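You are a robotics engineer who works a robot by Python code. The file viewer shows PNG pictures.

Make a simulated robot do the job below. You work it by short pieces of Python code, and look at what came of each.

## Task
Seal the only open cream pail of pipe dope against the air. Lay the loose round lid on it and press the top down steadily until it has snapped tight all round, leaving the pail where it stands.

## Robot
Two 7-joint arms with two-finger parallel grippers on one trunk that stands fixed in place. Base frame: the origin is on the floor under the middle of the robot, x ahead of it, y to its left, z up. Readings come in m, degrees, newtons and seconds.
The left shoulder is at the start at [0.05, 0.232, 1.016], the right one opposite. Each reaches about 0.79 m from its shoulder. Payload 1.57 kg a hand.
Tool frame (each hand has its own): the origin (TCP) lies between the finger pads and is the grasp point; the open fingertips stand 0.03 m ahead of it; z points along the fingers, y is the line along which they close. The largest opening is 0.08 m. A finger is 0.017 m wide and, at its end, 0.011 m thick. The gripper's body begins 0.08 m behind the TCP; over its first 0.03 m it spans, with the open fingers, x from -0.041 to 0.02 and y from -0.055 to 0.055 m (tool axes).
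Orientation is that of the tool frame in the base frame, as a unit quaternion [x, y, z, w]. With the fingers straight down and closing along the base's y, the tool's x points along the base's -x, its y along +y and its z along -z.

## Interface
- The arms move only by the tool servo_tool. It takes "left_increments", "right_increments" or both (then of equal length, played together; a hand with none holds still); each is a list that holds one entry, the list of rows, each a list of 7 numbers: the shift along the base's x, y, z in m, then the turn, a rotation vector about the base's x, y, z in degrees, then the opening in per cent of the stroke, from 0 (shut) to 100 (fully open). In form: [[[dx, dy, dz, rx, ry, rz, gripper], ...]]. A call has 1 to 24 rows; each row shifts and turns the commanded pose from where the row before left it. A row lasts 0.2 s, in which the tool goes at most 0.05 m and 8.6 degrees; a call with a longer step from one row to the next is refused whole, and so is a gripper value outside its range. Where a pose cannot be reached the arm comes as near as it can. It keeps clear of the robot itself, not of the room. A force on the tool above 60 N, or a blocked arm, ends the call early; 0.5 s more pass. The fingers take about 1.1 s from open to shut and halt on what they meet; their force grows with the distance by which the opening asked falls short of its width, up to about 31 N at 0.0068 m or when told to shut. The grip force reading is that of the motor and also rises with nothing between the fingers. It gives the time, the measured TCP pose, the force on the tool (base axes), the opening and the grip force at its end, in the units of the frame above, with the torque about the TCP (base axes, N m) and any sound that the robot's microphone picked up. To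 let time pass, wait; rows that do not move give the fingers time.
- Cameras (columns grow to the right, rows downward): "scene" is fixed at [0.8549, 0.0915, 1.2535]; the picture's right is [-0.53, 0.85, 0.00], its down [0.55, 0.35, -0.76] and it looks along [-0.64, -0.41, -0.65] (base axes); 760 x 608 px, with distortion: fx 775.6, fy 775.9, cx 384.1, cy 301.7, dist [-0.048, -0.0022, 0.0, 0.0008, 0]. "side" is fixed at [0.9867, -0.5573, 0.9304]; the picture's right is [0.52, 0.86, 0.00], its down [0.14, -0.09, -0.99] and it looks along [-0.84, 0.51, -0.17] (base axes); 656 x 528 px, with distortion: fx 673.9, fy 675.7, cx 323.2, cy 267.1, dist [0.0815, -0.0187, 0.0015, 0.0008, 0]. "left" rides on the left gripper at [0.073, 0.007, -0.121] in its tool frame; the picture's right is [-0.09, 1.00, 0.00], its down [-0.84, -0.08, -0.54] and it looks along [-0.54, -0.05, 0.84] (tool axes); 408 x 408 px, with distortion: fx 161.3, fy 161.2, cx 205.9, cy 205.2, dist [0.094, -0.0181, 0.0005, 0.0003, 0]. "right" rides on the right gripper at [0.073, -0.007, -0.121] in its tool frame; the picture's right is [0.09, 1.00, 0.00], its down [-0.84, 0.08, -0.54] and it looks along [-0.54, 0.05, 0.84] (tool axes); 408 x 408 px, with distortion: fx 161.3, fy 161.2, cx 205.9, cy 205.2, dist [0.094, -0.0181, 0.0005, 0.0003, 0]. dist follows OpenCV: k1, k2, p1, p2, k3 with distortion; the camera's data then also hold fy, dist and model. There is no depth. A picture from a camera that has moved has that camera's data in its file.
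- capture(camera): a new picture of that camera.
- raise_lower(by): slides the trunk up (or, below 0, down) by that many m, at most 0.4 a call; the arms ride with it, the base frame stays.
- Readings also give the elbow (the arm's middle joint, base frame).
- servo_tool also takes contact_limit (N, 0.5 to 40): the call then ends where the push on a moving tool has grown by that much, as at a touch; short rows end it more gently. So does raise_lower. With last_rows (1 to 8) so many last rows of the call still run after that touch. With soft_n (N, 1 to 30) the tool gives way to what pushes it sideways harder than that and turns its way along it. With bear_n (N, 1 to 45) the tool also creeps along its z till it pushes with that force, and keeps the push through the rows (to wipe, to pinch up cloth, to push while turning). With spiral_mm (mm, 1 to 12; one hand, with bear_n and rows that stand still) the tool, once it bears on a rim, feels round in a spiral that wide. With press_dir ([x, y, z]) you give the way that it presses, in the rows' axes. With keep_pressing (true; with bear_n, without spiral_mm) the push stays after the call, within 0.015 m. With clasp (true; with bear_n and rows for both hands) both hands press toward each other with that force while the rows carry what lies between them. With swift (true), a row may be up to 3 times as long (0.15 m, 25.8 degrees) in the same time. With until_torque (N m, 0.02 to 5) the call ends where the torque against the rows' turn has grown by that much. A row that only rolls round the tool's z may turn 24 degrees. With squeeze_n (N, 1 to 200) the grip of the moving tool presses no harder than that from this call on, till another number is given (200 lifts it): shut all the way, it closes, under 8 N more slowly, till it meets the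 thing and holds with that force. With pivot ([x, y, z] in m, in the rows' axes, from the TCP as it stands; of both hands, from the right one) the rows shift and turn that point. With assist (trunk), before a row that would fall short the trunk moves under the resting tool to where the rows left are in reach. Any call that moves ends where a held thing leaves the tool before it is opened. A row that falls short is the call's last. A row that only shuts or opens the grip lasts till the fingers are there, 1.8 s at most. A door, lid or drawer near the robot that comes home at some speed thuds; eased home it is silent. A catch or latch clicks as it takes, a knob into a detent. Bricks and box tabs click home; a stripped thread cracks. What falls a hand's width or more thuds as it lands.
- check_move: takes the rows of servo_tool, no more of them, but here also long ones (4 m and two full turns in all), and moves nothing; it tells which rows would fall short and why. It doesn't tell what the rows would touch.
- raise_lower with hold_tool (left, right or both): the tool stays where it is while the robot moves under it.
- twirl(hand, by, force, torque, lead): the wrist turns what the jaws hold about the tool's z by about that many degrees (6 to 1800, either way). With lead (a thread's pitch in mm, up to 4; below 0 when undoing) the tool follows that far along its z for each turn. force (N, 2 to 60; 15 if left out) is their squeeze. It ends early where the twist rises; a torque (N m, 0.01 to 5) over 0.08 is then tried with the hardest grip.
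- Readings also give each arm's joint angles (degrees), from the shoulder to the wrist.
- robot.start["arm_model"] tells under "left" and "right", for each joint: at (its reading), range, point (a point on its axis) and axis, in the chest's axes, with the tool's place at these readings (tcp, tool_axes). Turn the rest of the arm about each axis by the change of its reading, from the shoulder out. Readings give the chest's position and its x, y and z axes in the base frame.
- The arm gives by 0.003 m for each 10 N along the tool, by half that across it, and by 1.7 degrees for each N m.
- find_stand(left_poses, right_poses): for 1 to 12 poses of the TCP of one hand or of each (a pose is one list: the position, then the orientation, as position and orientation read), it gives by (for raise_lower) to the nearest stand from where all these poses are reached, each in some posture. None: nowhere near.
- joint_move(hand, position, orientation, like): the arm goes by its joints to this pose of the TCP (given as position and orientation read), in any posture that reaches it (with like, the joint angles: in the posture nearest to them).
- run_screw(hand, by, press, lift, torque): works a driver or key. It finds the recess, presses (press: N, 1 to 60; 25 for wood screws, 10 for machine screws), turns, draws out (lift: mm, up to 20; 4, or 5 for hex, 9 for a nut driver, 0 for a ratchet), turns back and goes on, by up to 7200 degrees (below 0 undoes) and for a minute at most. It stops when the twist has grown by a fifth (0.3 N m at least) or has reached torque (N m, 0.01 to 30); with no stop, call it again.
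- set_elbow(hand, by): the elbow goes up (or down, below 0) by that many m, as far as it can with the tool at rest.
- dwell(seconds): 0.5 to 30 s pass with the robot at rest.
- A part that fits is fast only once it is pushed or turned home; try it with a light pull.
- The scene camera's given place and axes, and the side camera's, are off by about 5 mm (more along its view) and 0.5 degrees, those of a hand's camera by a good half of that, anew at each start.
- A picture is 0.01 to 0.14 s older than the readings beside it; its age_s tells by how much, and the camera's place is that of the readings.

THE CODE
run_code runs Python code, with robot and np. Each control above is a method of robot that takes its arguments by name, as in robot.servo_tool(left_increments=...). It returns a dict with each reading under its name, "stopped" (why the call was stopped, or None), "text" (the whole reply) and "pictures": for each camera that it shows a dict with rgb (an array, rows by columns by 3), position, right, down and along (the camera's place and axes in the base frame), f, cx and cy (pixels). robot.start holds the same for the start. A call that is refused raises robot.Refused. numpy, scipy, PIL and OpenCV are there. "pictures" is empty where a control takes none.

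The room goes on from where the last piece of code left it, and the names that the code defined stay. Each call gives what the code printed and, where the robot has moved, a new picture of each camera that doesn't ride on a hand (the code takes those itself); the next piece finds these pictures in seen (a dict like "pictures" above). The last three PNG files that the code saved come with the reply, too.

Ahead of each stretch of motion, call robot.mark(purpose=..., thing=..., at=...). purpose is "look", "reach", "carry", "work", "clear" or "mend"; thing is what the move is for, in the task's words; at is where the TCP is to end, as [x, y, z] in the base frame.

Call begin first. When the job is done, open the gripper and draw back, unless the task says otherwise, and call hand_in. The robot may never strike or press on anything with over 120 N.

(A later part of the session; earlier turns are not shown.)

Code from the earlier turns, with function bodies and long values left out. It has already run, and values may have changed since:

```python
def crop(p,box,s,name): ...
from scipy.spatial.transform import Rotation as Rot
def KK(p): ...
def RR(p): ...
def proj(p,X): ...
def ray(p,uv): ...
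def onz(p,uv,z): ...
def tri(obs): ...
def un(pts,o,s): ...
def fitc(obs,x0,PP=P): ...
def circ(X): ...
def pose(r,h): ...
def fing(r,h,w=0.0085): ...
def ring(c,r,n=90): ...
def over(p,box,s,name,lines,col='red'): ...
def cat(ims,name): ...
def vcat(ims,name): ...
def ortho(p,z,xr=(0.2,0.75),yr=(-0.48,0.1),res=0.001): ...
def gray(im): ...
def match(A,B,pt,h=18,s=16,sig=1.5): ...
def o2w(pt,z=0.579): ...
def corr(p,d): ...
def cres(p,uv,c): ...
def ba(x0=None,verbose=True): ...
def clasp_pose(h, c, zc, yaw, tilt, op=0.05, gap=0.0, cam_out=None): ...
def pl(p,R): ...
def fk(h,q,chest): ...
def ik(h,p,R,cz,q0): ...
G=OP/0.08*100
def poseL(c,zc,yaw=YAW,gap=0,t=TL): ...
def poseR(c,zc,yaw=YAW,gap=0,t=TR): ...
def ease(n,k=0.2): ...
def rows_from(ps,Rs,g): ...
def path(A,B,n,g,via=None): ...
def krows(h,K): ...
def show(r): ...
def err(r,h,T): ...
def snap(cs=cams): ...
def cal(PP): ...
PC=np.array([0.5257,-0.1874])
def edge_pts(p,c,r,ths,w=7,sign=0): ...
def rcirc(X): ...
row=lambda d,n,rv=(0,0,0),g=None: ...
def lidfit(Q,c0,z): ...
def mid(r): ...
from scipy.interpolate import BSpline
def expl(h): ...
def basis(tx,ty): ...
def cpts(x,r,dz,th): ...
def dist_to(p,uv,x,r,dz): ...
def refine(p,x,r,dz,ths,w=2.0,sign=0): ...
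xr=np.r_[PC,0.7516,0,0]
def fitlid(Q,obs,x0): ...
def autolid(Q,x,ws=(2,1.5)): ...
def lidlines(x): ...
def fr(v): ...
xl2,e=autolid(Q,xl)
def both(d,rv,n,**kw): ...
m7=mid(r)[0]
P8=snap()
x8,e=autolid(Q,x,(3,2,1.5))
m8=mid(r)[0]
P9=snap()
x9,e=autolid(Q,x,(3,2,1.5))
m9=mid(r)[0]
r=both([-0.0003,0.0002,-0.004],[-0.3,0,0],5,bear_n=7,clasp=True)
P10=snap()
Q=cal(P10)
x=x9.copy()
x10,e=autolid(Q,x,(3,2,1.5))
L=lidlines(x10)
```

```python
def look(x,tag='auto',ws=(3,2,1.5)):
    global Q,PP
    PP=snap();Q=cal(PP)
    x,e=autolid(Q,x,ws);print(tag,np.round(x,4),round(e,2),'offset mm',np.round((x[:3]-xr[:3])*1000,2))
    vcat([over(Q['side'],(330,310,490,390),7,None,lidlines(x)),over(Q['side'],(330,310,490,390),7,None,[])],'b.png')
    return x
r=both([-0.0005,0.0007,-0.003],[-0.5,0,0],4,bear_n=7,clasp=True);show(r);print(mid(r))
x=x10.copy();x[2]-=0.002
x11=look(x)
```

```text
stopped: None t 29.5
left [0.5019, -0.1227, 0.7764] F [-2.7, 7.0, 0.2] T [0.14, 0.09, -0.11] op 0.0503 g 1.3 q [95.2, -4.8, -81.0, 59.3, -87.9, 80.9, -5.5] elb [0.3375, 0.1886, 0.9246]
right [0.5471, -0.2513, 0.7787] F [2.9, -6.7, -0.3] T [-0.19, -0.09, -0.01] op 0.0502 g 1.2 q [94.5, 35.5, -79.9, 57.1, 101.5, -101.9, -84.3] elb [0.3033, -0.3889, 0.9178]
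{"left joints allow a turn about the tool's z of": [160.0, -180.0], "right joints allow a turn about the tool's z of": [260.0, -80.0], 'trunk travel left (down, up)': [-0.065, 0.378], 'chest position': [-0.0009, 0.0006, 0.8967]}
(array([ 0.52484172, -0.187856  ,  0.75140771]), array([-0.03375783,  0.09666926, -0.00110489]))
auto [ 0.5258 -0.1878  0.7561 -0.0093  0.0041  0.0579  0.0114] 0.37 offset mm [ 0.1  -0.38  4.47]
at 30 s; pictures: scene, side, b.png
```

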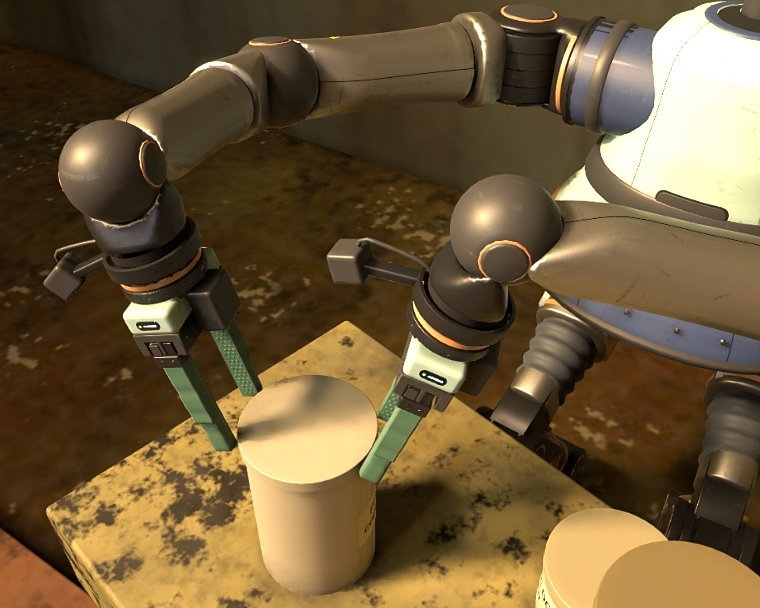

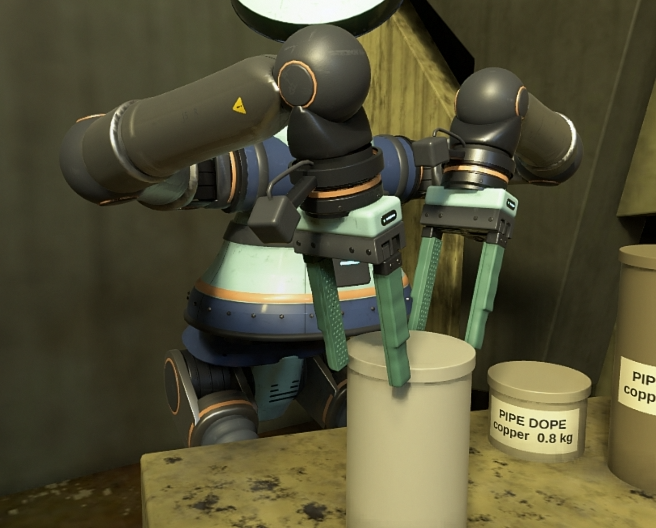

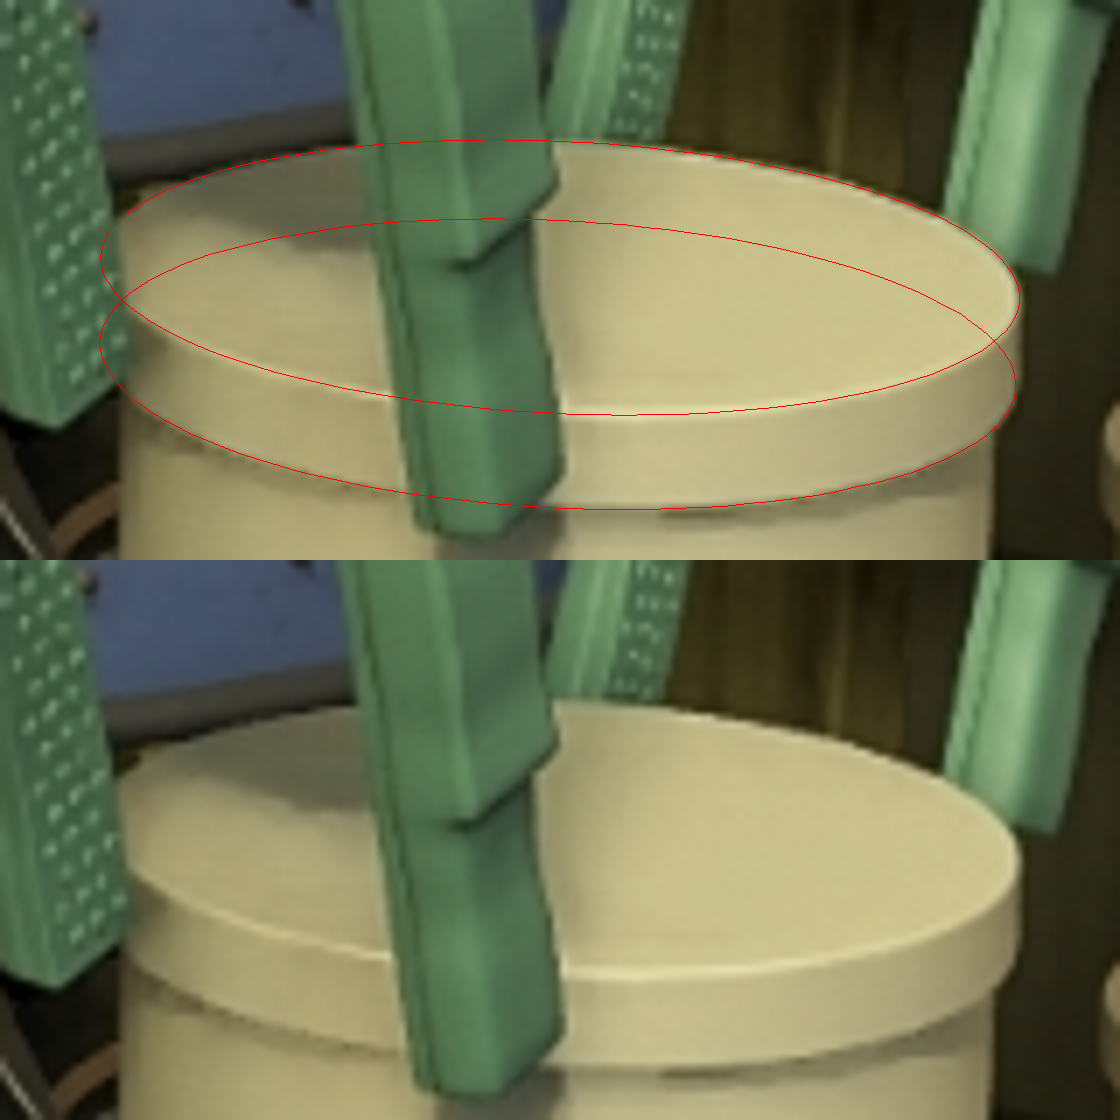

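```python
r=both([0,0.0002,-0.0025],[-0.1,-0.3,0],3,bear_n=6,clasp=True);show(r);print(mid(r))
x=x11.copy();x[2]-=0.001
x12=look(x);S12=r
u=mid(r)[1];u[2]=0;u/=np.linalg.norm(u)
def spline_rows(cp,R0,R1,n,g,rot_from=0.0):
    cp=np.array(cp);k=min(3,len(cp)-1);kn=np.r_[[0]*k,np.linspace(0,1,len(cp)-k+1),[1]*k]
    sp=BSpline(kn,cp,k);tt=np.linspace(0,1,600);X=sp(tt);sl=np.r_[0,np.cumsum(np.linalg.norm(np.diff(X,axis=0),axis=1))]
    s=ease(n,0.25);ps=sp(np.interp(s*sl[-1],sl,tt));rv=(R1*R0.inv()).as_rotvec()
    return rows_from(ps,[Rot.from_rotvec(rv*t)*R0 for t in np.clip((s-rot_from)/(1-rot_from),0,1)],g),ps
pR,R_R=pose(r,'right');pL,R_L=pose(r,'left')
Rdown=poseR(PC,0.76,20,t=0)[1];top=np.r_[PC,x12[2]+0.03+0.008]
Z=np.array([0,0,1.])
gR=np.r_[[G]*6,np.linspace(G,0,7)[1:],0,0]
rr,psr=spline_rows([pR,pR-0.012*u,pR-0.012*u+0.026*Z,pR+0.025*u+0.034*Z,top+0.014*Z,top],R_R,Rdown,14,gR,0.25)
rl,psl=spline_rows([pL,pL+0.025*u,pL+0.06*u+0.01*Z],R_L,R_L,14,G)
print(np.round(np.c_[(psr-pR)@u,psr[:,2]-pR[2],(psl-pL)@u],4))
print(robot.check_move(left_increments=[rl],right_increments=[rr])['text'])
print(ik('right',top,Rdown,0.896,r['right_joint angles']))
```

```text
stopped: None t 30.5
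left [0.5001, -0.1222, 0.7753] F [-3.7, 4.9, 2.0] T [0.08, 0.08, -0.04] op 0.0503 g 1.1 q [94.8, -4.0, -81.1, 61.0, -88.4, 79.9, -4.6] elb [0.3396, 0.1921, 0.9244]
right [0.5461, -0.2533, 0.7779] F [2.6, -5.1, 1.3] T [-0.1, -0.12, -0.12] op 0.0505 g 1.2 q [94.3, 36.1, -79.7, 58.3, 101.3, -101.4, -83.9] elb [0.2998, -0.3896, 0.9202]
{"left joints allow a turn about the tool's z of": [160.0, -170.0], "right joints allow a turn about the tool's z of": [260.0, -80.0], 'trunk travel left (down, up)': [-0.065, 0.378], 'chest position': [-0.0011, 0.0007, 0.8967]}
(array([ 0.52367375, -0.18880852,  0.750545  ]), array([-0.03455731,  0.09893816, -0.00104141]))
auto [ 0.5255 -0.1876  0.7552 -0.0057  0.0015  0.0579  0.011 ] 0.36 offset mm [-0.22 -0.22  3.58]
[[ 0.      0.      0.    ]
 [-0.0015  0.0001  0.0008]
 [-0.0058  0.0014  0.0033]
 [-0.0098  0.0077  0.0074]
 [-0.0077  0.018   0.0132]
 [-0.0004  0.0256  0.0189]
 [ 0.0095  0.0295  0.0246]
 [ 0.02    0.0311  0.0303]
 [ 0.0306  0.0315  0.036 ]
 [ 0.0413  0.0311  0.0416]
 [ 0.0518  0.0297  0.0473]
 [ 0.0619  0.0262  0.0528]
 [ 0.0674  0.0211  0.0568]
 [ 0.0689  0.0168  0.0592]
 [ 0.0689  0.0153  0.06  ]]
every row is in reach
(array([ 111.,   30., -104.,   73.,  108.,  -92.,  -68.]), np.float64(22.9), np.float64(0.0), array([ 0.3  , -0.362,  0.987]))
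at 31 s; pictures: scene, side, b.png
```

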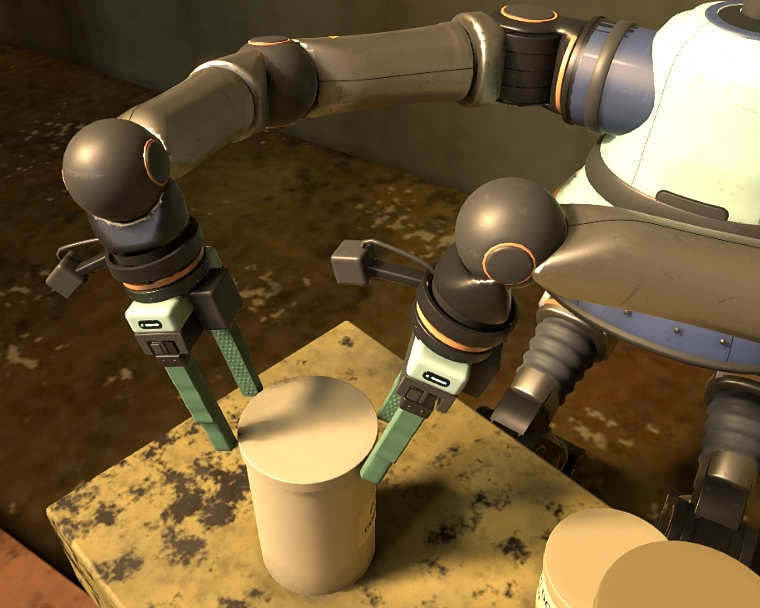

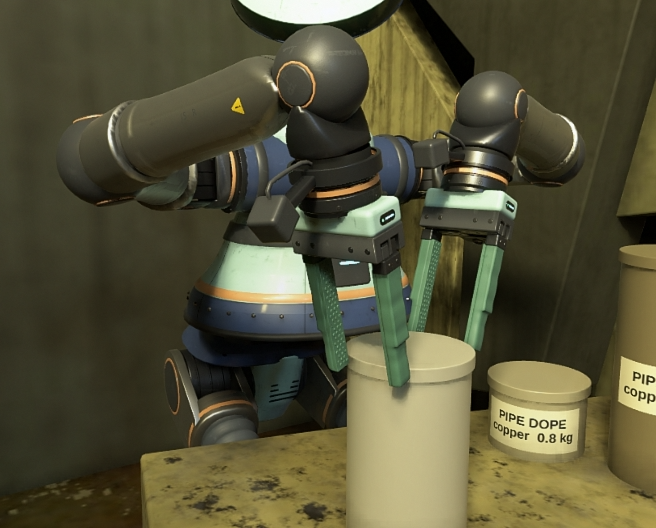

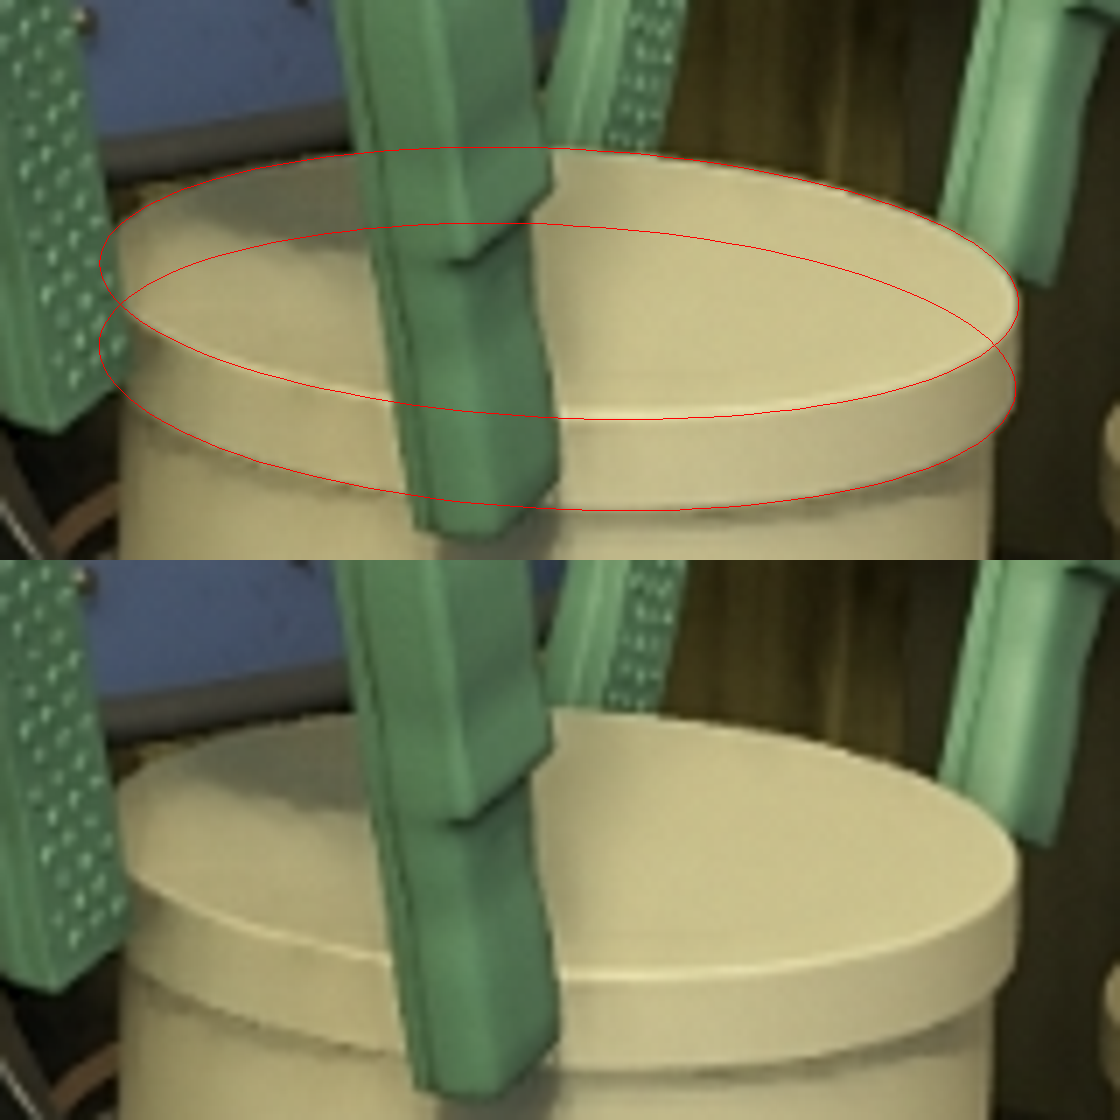

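```python
top2=top-0.002*u-0.001*Z
rr,psr=spline_rows([pR,pR-0.014*u,pR-0.013*u+0.026*Z,pR+0.025*u+0.034*Z,top2+0.014*Z,top2],R_R,Rdown,14,gR,0.25)
sl_=np.array([0,1.5,5.8,11.5,18,25,32,39,45,51,56,60,63,64.5,65])/1000
rl=rows_from([pL+s*u for s in sl_],[R_L]*15,G)
robot.mark(purpose='reach',thing='top of the lid',at=[float(v) for v in top])
r=robot.servo_tool(left_increments=[rl],right_increments=[rr]);show(r);print(err(r,'right',(top,Rdown)))
x13=look(x12);S13=r;P13=PP
over(Q['scene'],(220,320,400,500),5,'a.png',fing(r,'right')+[ring(np.r_[PC,x13[2]],0.002)])
```

```text
stopped: None t 33.8
left [0.4794, -0.063, 0.7735] F [0.5, 0.6, -0.2] T [0.02, 0.05, -0.02] op 0.05 g 0.0 q [93.7, 9.9, -80.8, 80.3, -88.6, 80.0, 1.0] elb [0.345, 0.2624, 0.9224]
right [0.5265, -0.1865, 0.7912] F [-0.9, -0.2, -0.3] T [-0.02, -0.02, 0.0] op 0.0001 g 24.3 q [98.5, 30.0, -83.8, 72.3, 94.5, -102.4, -66.7] elb [0.3118, -0.3612, 0.9394]
{"left joints allow a turn about the tool's z of": [170.0, -170.0], "right joints allow a turn about the tool's z of": [240.0, -100.0], 'trunk travel left (down, up)': [-0.065, 0.378], 'chest position': [0.0007, -0.0003, 0.8973]}
(array([ 0.8,  0.9, -2. ]), array([ 0.23,  0.53, -0.05]))
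auto [ 0.5255 -0.1869  0.7552 -0.002   0.0008  0.0581  0.0111] 0.24 offset mm [-0.23  0.51  3.58]
at 34 s; pictures: scene, side, b.png, a.png
```

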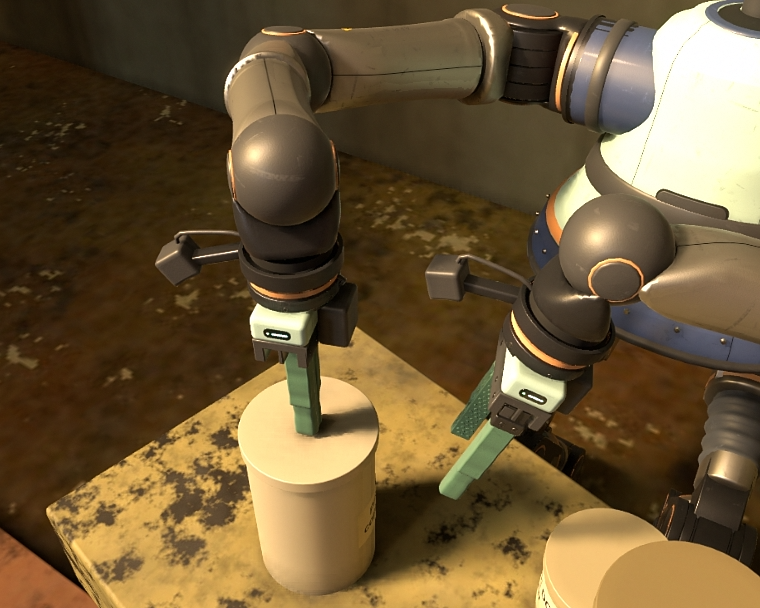

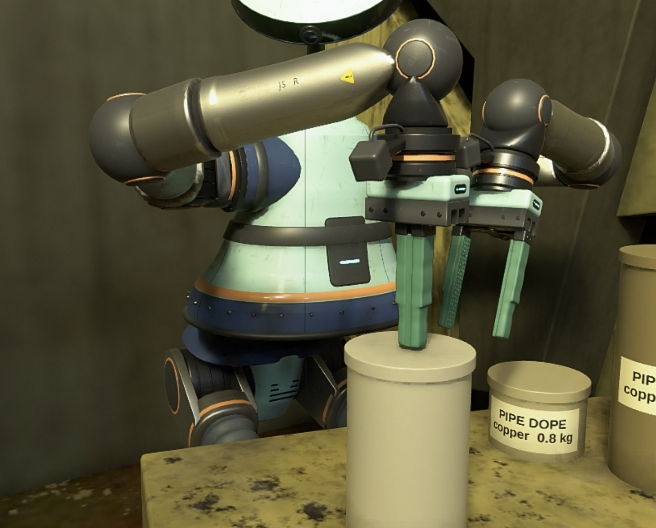

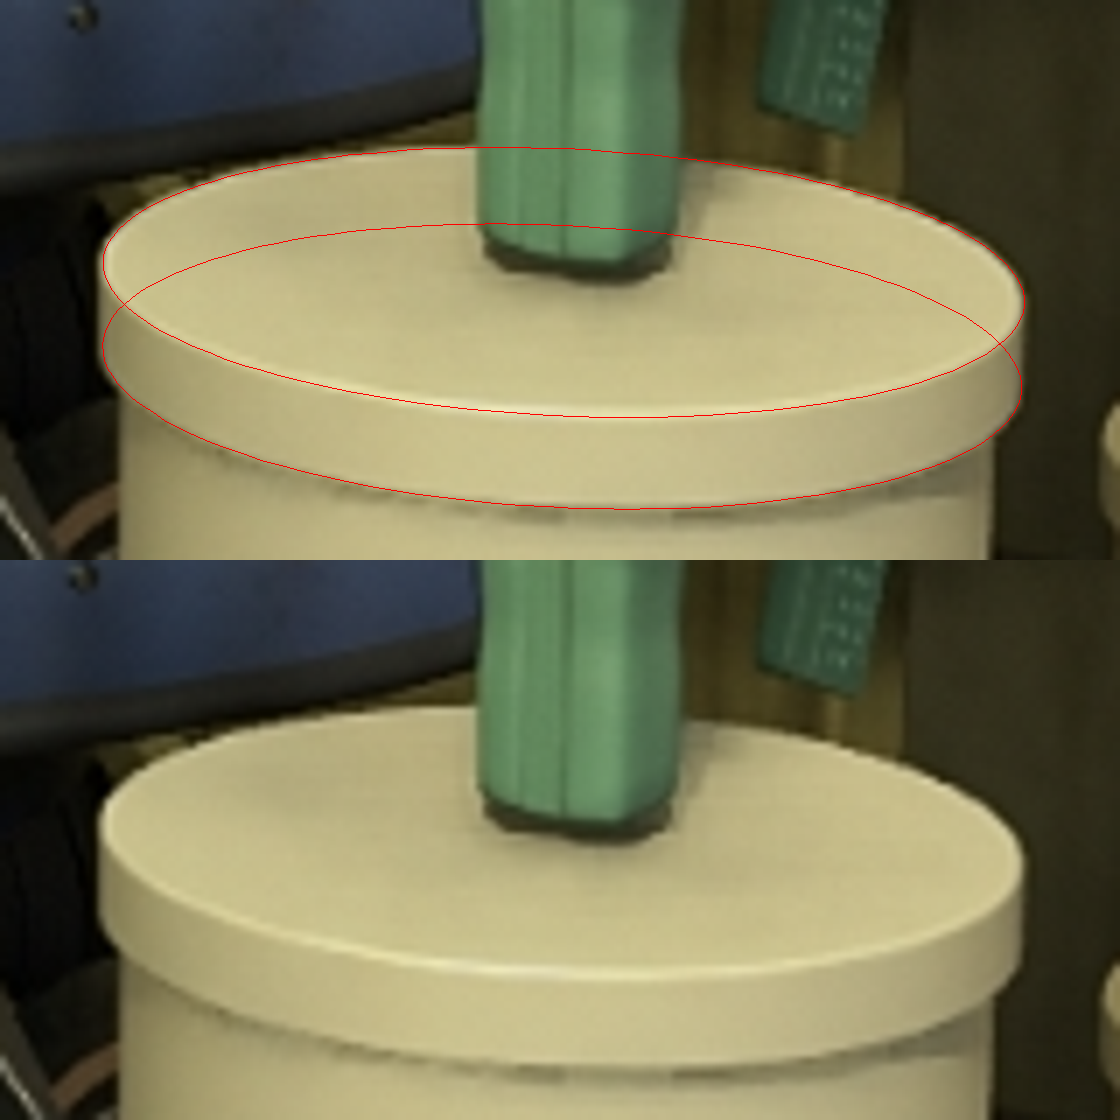

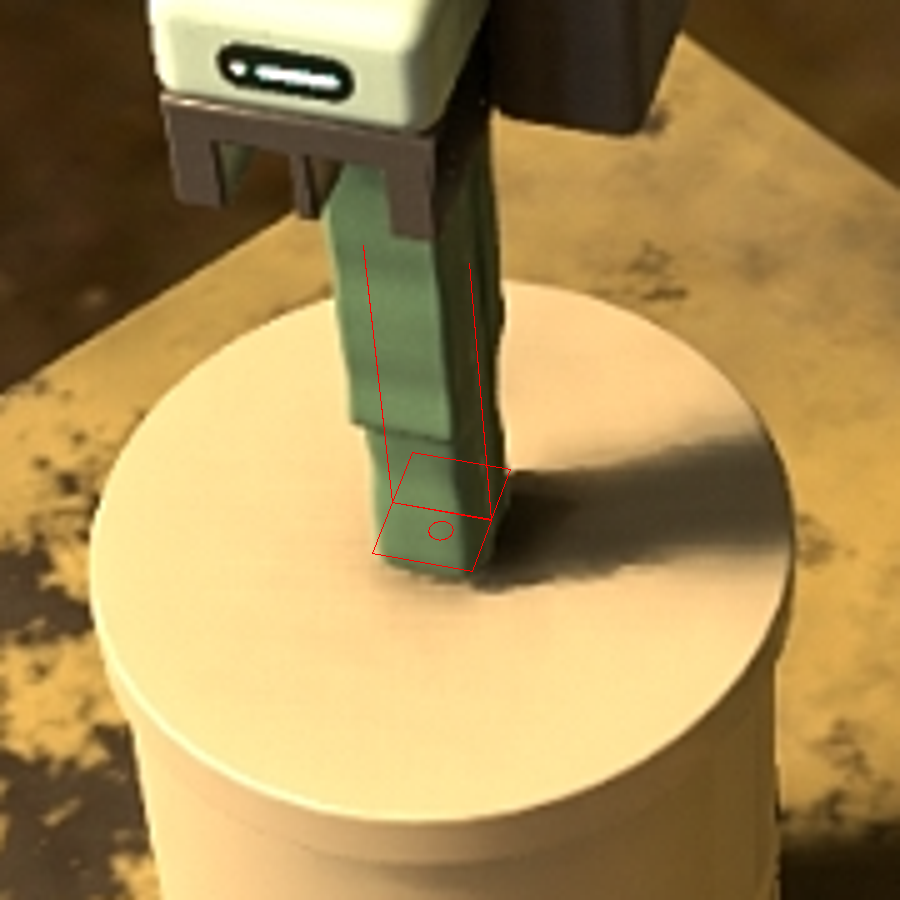

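```python
robot.mark(purpose='work',thing='top of the lid',at=[float(PC[0]),float(PC[1]),0.784])
r=robot.servo_tool(right_increments=[row([-0.0005,-0.0005,-0.007],3,rv=(-0.2,-0.5,0),g=0)]);show(r)
r=robot.servo_tool(right_increments=[row([0,0,0],15,g=0)],bear_n=40);show(r);print(r['text'])
x14=look(x13);S14=r;P14=PP
```

```text
stopped: None t 34.5
left [0.4789, -0.0634, 0.7742] F [0.1, 0.5, 0.1] T [-0.01, 0.01, -0.03] op 0.05 g 0.0 q [93.7, 9.9, -80.8, 80.3, -88.6, 80.0, 1.0] elb [0.3431, 0.2636, 0.9196]
right [0.5263, -0.187, 0.7869] F [-0.6, -0.1, 7.7] T [-0.05, 0.01, 0.02] op 0.0001 g 23.8 q [98.0, 30.8, -83.7, 74.0, 93.7, -101.4, -66.0] elb [0.3105, -0.3644, 0.9352]
{"right joints allow a turn about the tool's z of": [240.0, -100.0], 'trunk travel left (down, up)': [-0.065, 0.378], 'chest position': [0.0003, -0.0002, 0.8975]}
stopped: None t 37.7
left [0.4784, -0.0634, 0.7754] F [0.1, 1.2, -0.3] T [0.01, -0.01, 0.03] op 0.05 g 0.1 q [93.7, 9.9, -80.8, 80.3, -88.6, 80.0, 1.0] elb [0.3444, 0.262, 0.9221]
right [0.5252, -0.1862, 0.7851] F [-3.0, -5.4, 40.2] T [-0.13, 0.14, 0.0] op 0.0001 g 24.2 q [97.4, 31.3, -83.2, 74.8, 92.8, -100.9, -65.7] elb [0.3073, -0.3676, 0.9311]
{'left_mean force': [-0.12, -0.15, 0.04], 'right_mean force': [-2.99, -4.25, 35.26], "right joints allow a turn about the tool's z of": [240.0, -100.0], 'trunk travel left (down, up)': [-0.065, 0.378], 'chest position': [-0.003, 0.0017, 0.8974], 'heard': 'snap'}
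t: 37.7
left_position: [0.4784, -0.0634, 0.7754]
left_orientation: [0.807, -0.563, 0.147, 0.098]
left_wrist_force: [0.1, 1.2, -0.3]
left_mean force: [-0.12, -0.15, 0.04]
left_wrist_torque: [0.01, -0.01, 0.03]
left_opening: 0.05
left_grasp_force: 0.1
left_joint angles: [93.7, 9.9, -80.8, 80.3, -88.6, 80.0, 1.0]
left_elbow: [0.3444, 0.262, 0.9221]
right_position: [0.5252, -0.1862, 0.7851]
right_orientation: [0.819, -0.574, 0.008, -0.008]
right_wrist_force: [-3.0, -5.4, 40.2]
right_mean force: [-2.99, -4.25, 35.26]
right_wrist_torque: [-0.13, 0.14, 0.0]
right_opening: 0.0001
right_grasp_force: 24.2
right_joint angles: [97.4, 31.3, -83.2, 74.8, 92.8, -100.9, -65.7]
right_elbow: [0.3073, -0.3676, 0.9311]
right joints allow a turn about the tool's z of: [240.0, -100.0]
trunk travel left (down, up): [-0.065, 0.378]
chest position: [-0.003, 0.0017, 0.8974]
chest axes: [[1.0, 0.0, 0.0038], [0.0, 1.0, -0.0009], [-0.0038, 0.0009, 1.0]]
heard: snap
auto [ 0.5257 -0.1873  0.7539 -0.0025  0.001   0.0581  0.011 ] 0.23 offset mm [-0.05  0.15  2.33]
at 38 s; pictures: scene, side, b.png
```

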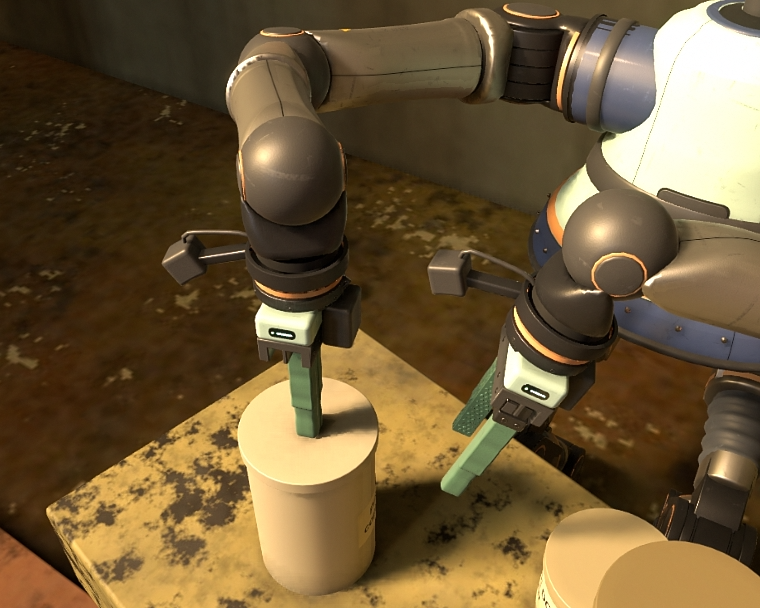

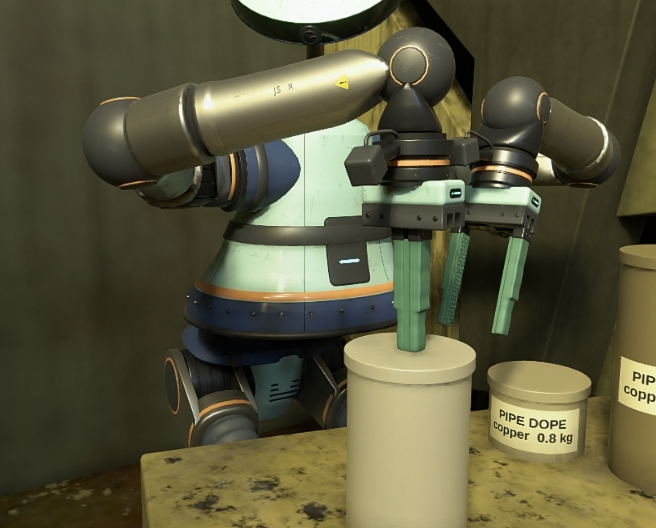

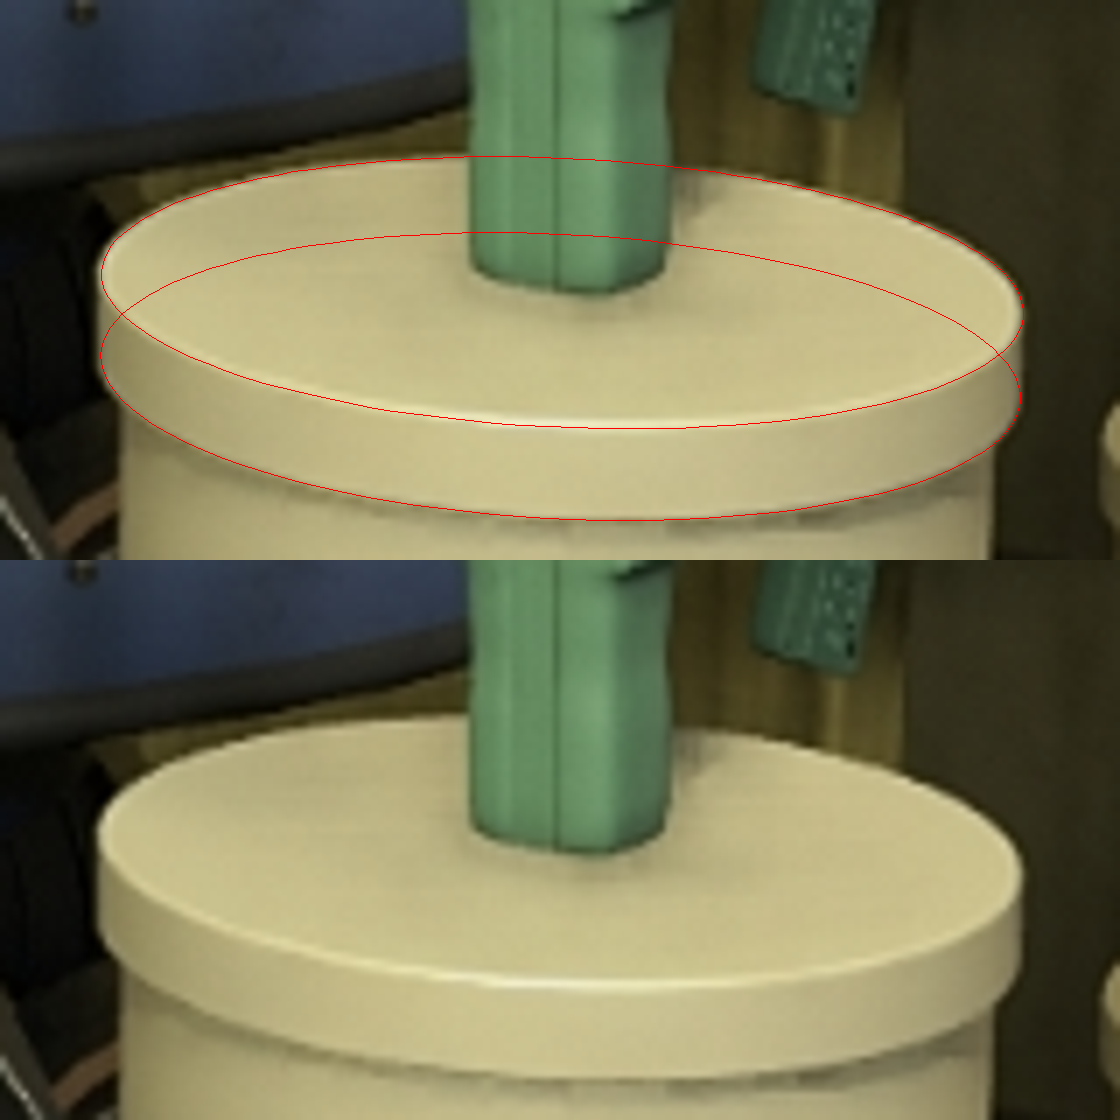

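```python
pR,R_R=pose(r,'right');pL,R_L=pose(S13,'left')
zc=x14[2]-0.0048
TR_=poseR(PC,zc+0.004,20,gap=0.010);TL_=poseL(PC,zc,20,gap=0.008)
c0=np.r_[PC,pR[2]-0.012]   # estimated commanded pose under the 40 N load
gR=np.r_[0,0,0,np.linspace(0,G,7)[1:],[G]*5]
rr,psr=spline_rows([c0,c0+0.025*Z,c0+0.04*Z-0.02*u,TR_[0]+0.032*Z+0.008*u,TR_[0]+0.018*Z-0.003*u,TR_[0]],Rdown,TR_[1],14,gR,0.2)
rl=path((pL,R_L),TL_,14,G)
print(np.round(np.c_[(psr-c0)@u,psr[:,2]],4))
print(robot.check_move(left_increments=[rl],right_increments=[rr])['text'])
robot.mark(purpose='reach',thing='lid on the pail',at=[float(v) for v in poseR(PC,zc,20)[0]])
r=robot.servo_tool(left_increments=[rl],right_increments=[rr]);show(r);print(err(r,'left',TL_),err(r,'right',TR_))
x15=look(x14);S15=r;P15=PP
over(Q['left'],(100,0,310,230),4,'a.png',lidlines(x15)[:1]+fing(r,'left')+fing(r,'right'))
over(Q['scene'],(190,340,430,510),5,'c.png',fing(r,'left')+fing(r,'right'))
```

```text
[[ 0.      0.7731]
 [-0.      0.7748]
 [-0.0003  0.7798]
 [-0.0016  0.7881]
 [-0.0064  0.7988]
 [-0.0154  0.8062]
 [-0.0266  0.8099]
 [-0.0383  0.8113]
 [-0.0501  0.8112]
 [-0.0617  0.8093]
 [-0.0724  0.8045]
 [-0.0785  0.7947]
 [-0.079   0.7863]
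 [-0.0785  0.7813]
 [-0.0783  0.7796]]
every row is in reach
stopped: None t 40.8
left [0.4989, -0.1134, 0.7737] F [0.9, 0.0, -1.0] T [0.04, -0.02, -0.01] op 0.05 g 0.1 q [94.5, -1.9, -81.2, 63.8, -88.4, 80.0, -3.7] elb [0.3445, 0.2042, 0.9257]
right [0.5526, -0.2588, 0.7686] F [0.5, 0.8, 0.5] T [0.05, 0.04, 0.03] op 0.0496 g 0.1 q [92.1, 35.1, -77.2, 54.7, 99.4, -102.0, -87.6] elb [0.3032, -0.3859, 0.9135]
{"left joints allow a turn about the tool's z of": [160.0, -170.0], "right joints allow a turn about the tool's z of": [260.0, -80.0], 'trunk travel left (down, up)': [-0.065, 0.378], 'chest position': [0.0009, 0.0003, 0.8977]}
(array([-0.1,  0.6, -0.7]), array([0.14, 0.11, 0.16])) (array([  0.1,   2.2, -11. ]), array([-0.17, -0.31,  0.12]))
auto [ 0.5253 -0.1876  0.7539 -0.0047  0.0019  0.0581  0.0109] 0.29 offset mm [-0.36 -0.23  2.34]
at 41 s; pictures: scene, side, b.png, a.png, c.png
```

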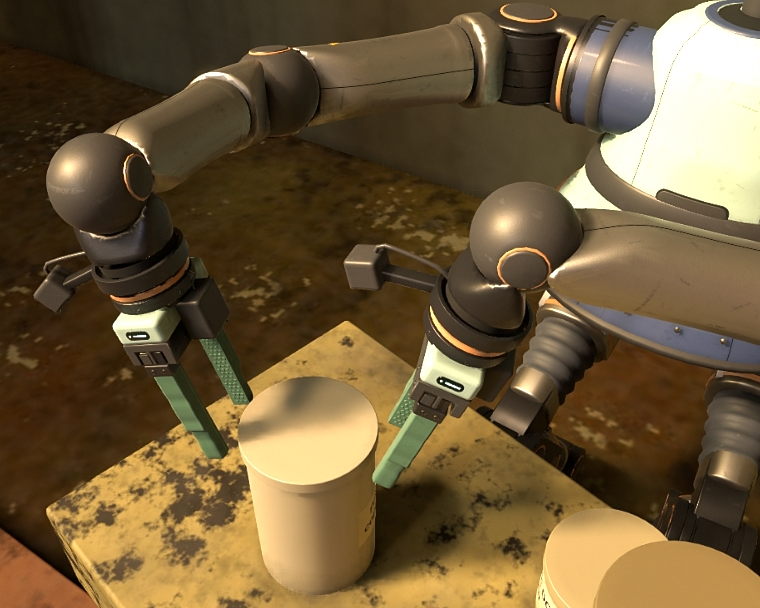

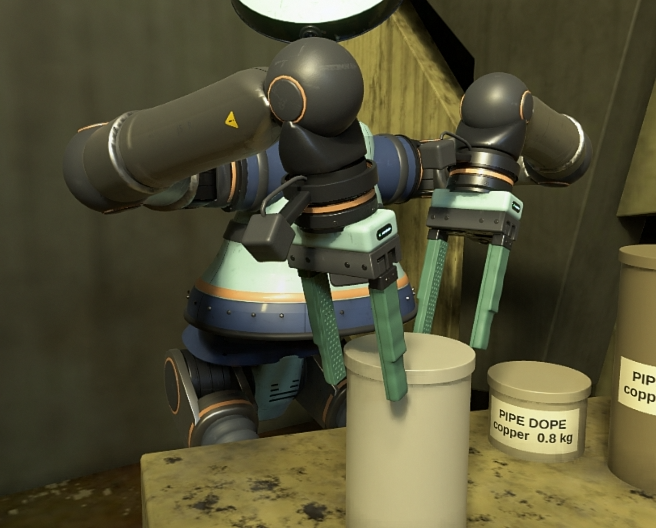

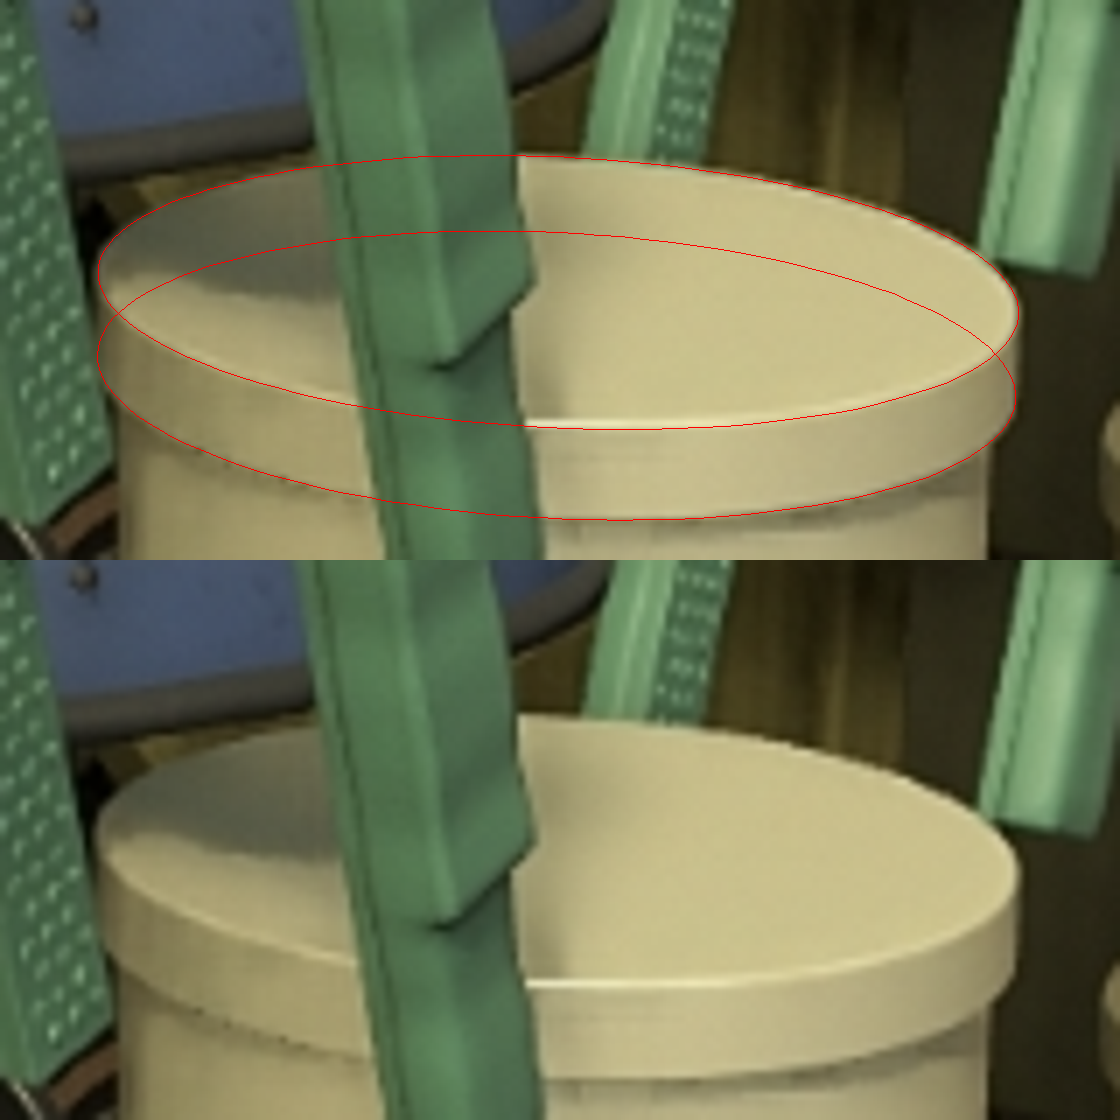

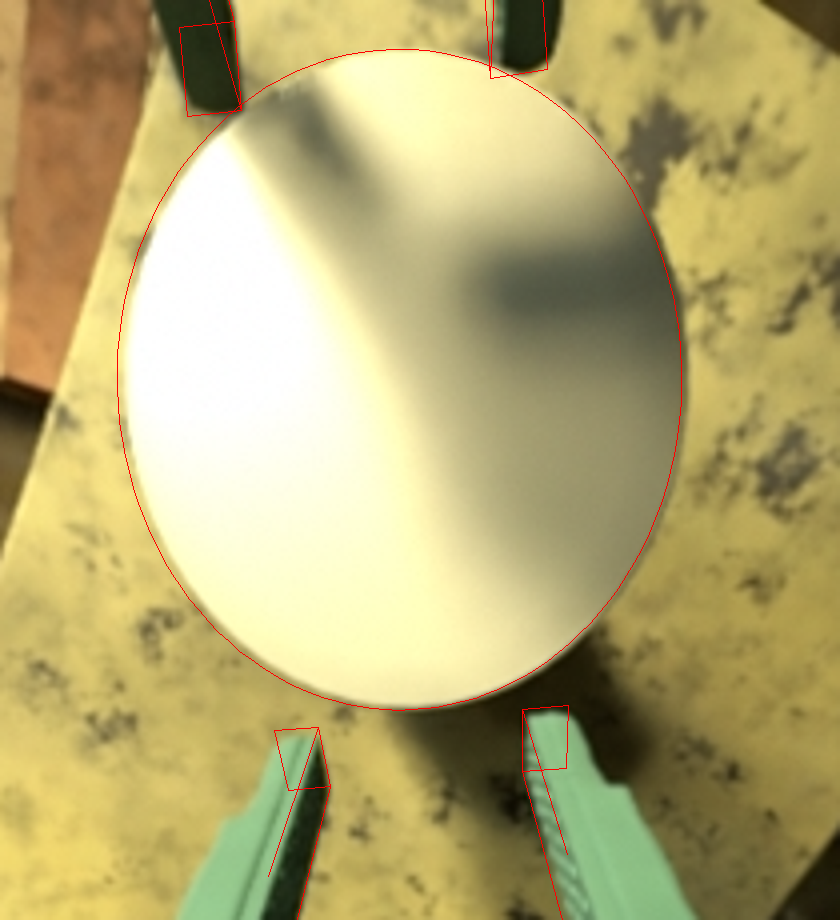

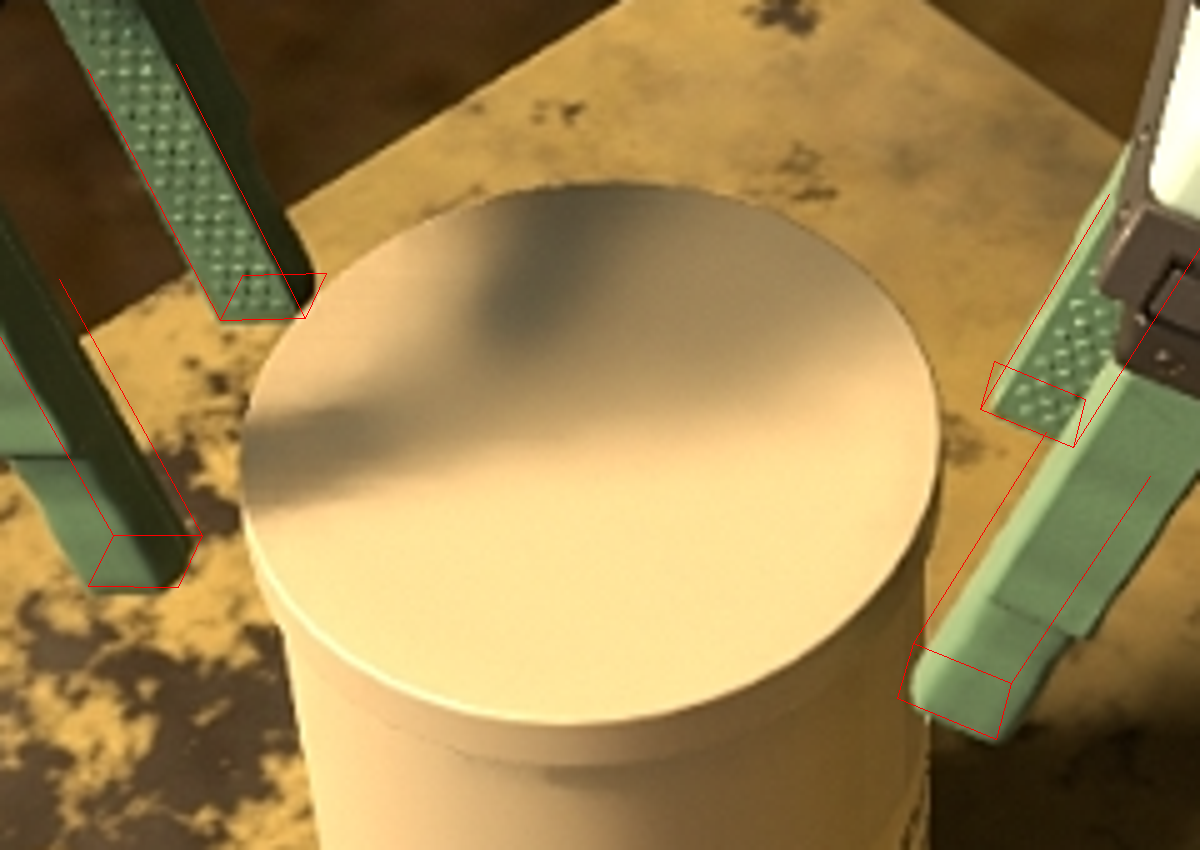

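```python
c=x15[:2]
CL=poseL(c,zc-0.0005,20,gap=0.0008);CR=poseR(c,zc-0.0005,20,gap=0.0008)
robot.mark(purpose='work',thing='lid on the pail',at=[float(v) for v in CR[0]])
r=robot.servo_tool(left_increments=[path(pose(r,'left'),CL,4,G)],right_increments=[path(pose(r,'right'),CR,4,G)]);show(r);print(err(r,'left',CL),err(r,'right',CR))
ok=abs(err(r,'left',CL)[0][2])<2.5 and abs(err(r,'right',CR)[0][2])<2.5
if ok:
    rows=row([0,0,0],7)+row([0,0,0.0035],4)+row([0,0,0],3)
    r=robot.servo_tool(left_increments=[rows],right_increments=[rows],bear_n=8,clasp=True);show(r);print(mid(r))
x16=look(x15);S16=r;P16=PP
```

```text
stopped: None t 42.0
left [0.5023, -0.1202, 0.7752] F [0.1, 0.1, -0.2] T [0.01, 0.01, -0.02] op 0.05 g 0.1 q [94.7, -3.8, -81.1, 61.0, -88.2, 80.1, -5.2] elb [0.3419, 0.1918, 0.9247]
right [0.548, -0.2537, 0.7742] F [0.1, -0.2, -0.5] T [0.0, 0.0, 0.0] op 0.0496 g 0.0 q [92.5, 35.4, -76.6, 56.3, 100.0, -102.8, -86.1] elb [0.3017, -0.3874, 0.9139]
{"left joints allow a turn about the tool's z of": [160.0, -180.0], "right joints allow a turn about the tool's z of": [260.0, -80.0], 'trunk travel left (down, up)': [-0.065, 0.378], 'chest position': [0.0009, 0.0003, 0.8977]}
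(array([1.2, 0.8, 1.3]), array([ 0.32,  0.04, -0.4 ])) (array([-1. , -1.1, -0.9]), array([ 0.19, -0.01,  0.23]))
stopped: None t 45.0
left [0.5007, -0.1223, 0.7777] F [-4.2, 7.5, -0.7] T [0.2, 0.12, -0.08] op 0.0506 g 2.0 q [95.2, -4.6, -81.1, 59.8, -88.0, 80.7, -5.5] elb [0.3398, 0.1855, 0.9276]
right [0.5467, -0.2512, 0.777] F [3.2, -6.4, -3.0] T [-0.22, -0.09, -0.05] op 0.0502 g 2.0 q [92.6, 35.5, -76.5, 57.2, 99.5, -102.9, -84.7] elb [0.3012, -0.3871, 0.914]
{'left_mean force': [-5.28, 8.26, -2.4], 'right_mean force': [3.42, -6.45, -3.51], "left joints allow a turn about the tool's z of": [160.0, -180.0], "right joints allow a turn about the tool's z of": [260.0, -80.0], 'trunk travel left (down, up)': [-0.065, 0.378], 'chest position': [0.001, 0.0003, 0.8978]}
(array([ 0.52400547, -0.18752622,  0.75128563]), array([-0.03450983,  0.09671936,  0.00179303]))
auto [ 0.5254 -0.1875  0.7542 -0.0029 -0.0011  0.0579  0.0114] 0.35 offset mm [-0.32 -0.14  2.55]
at 45 s; pictures: scene, side, b.png
```

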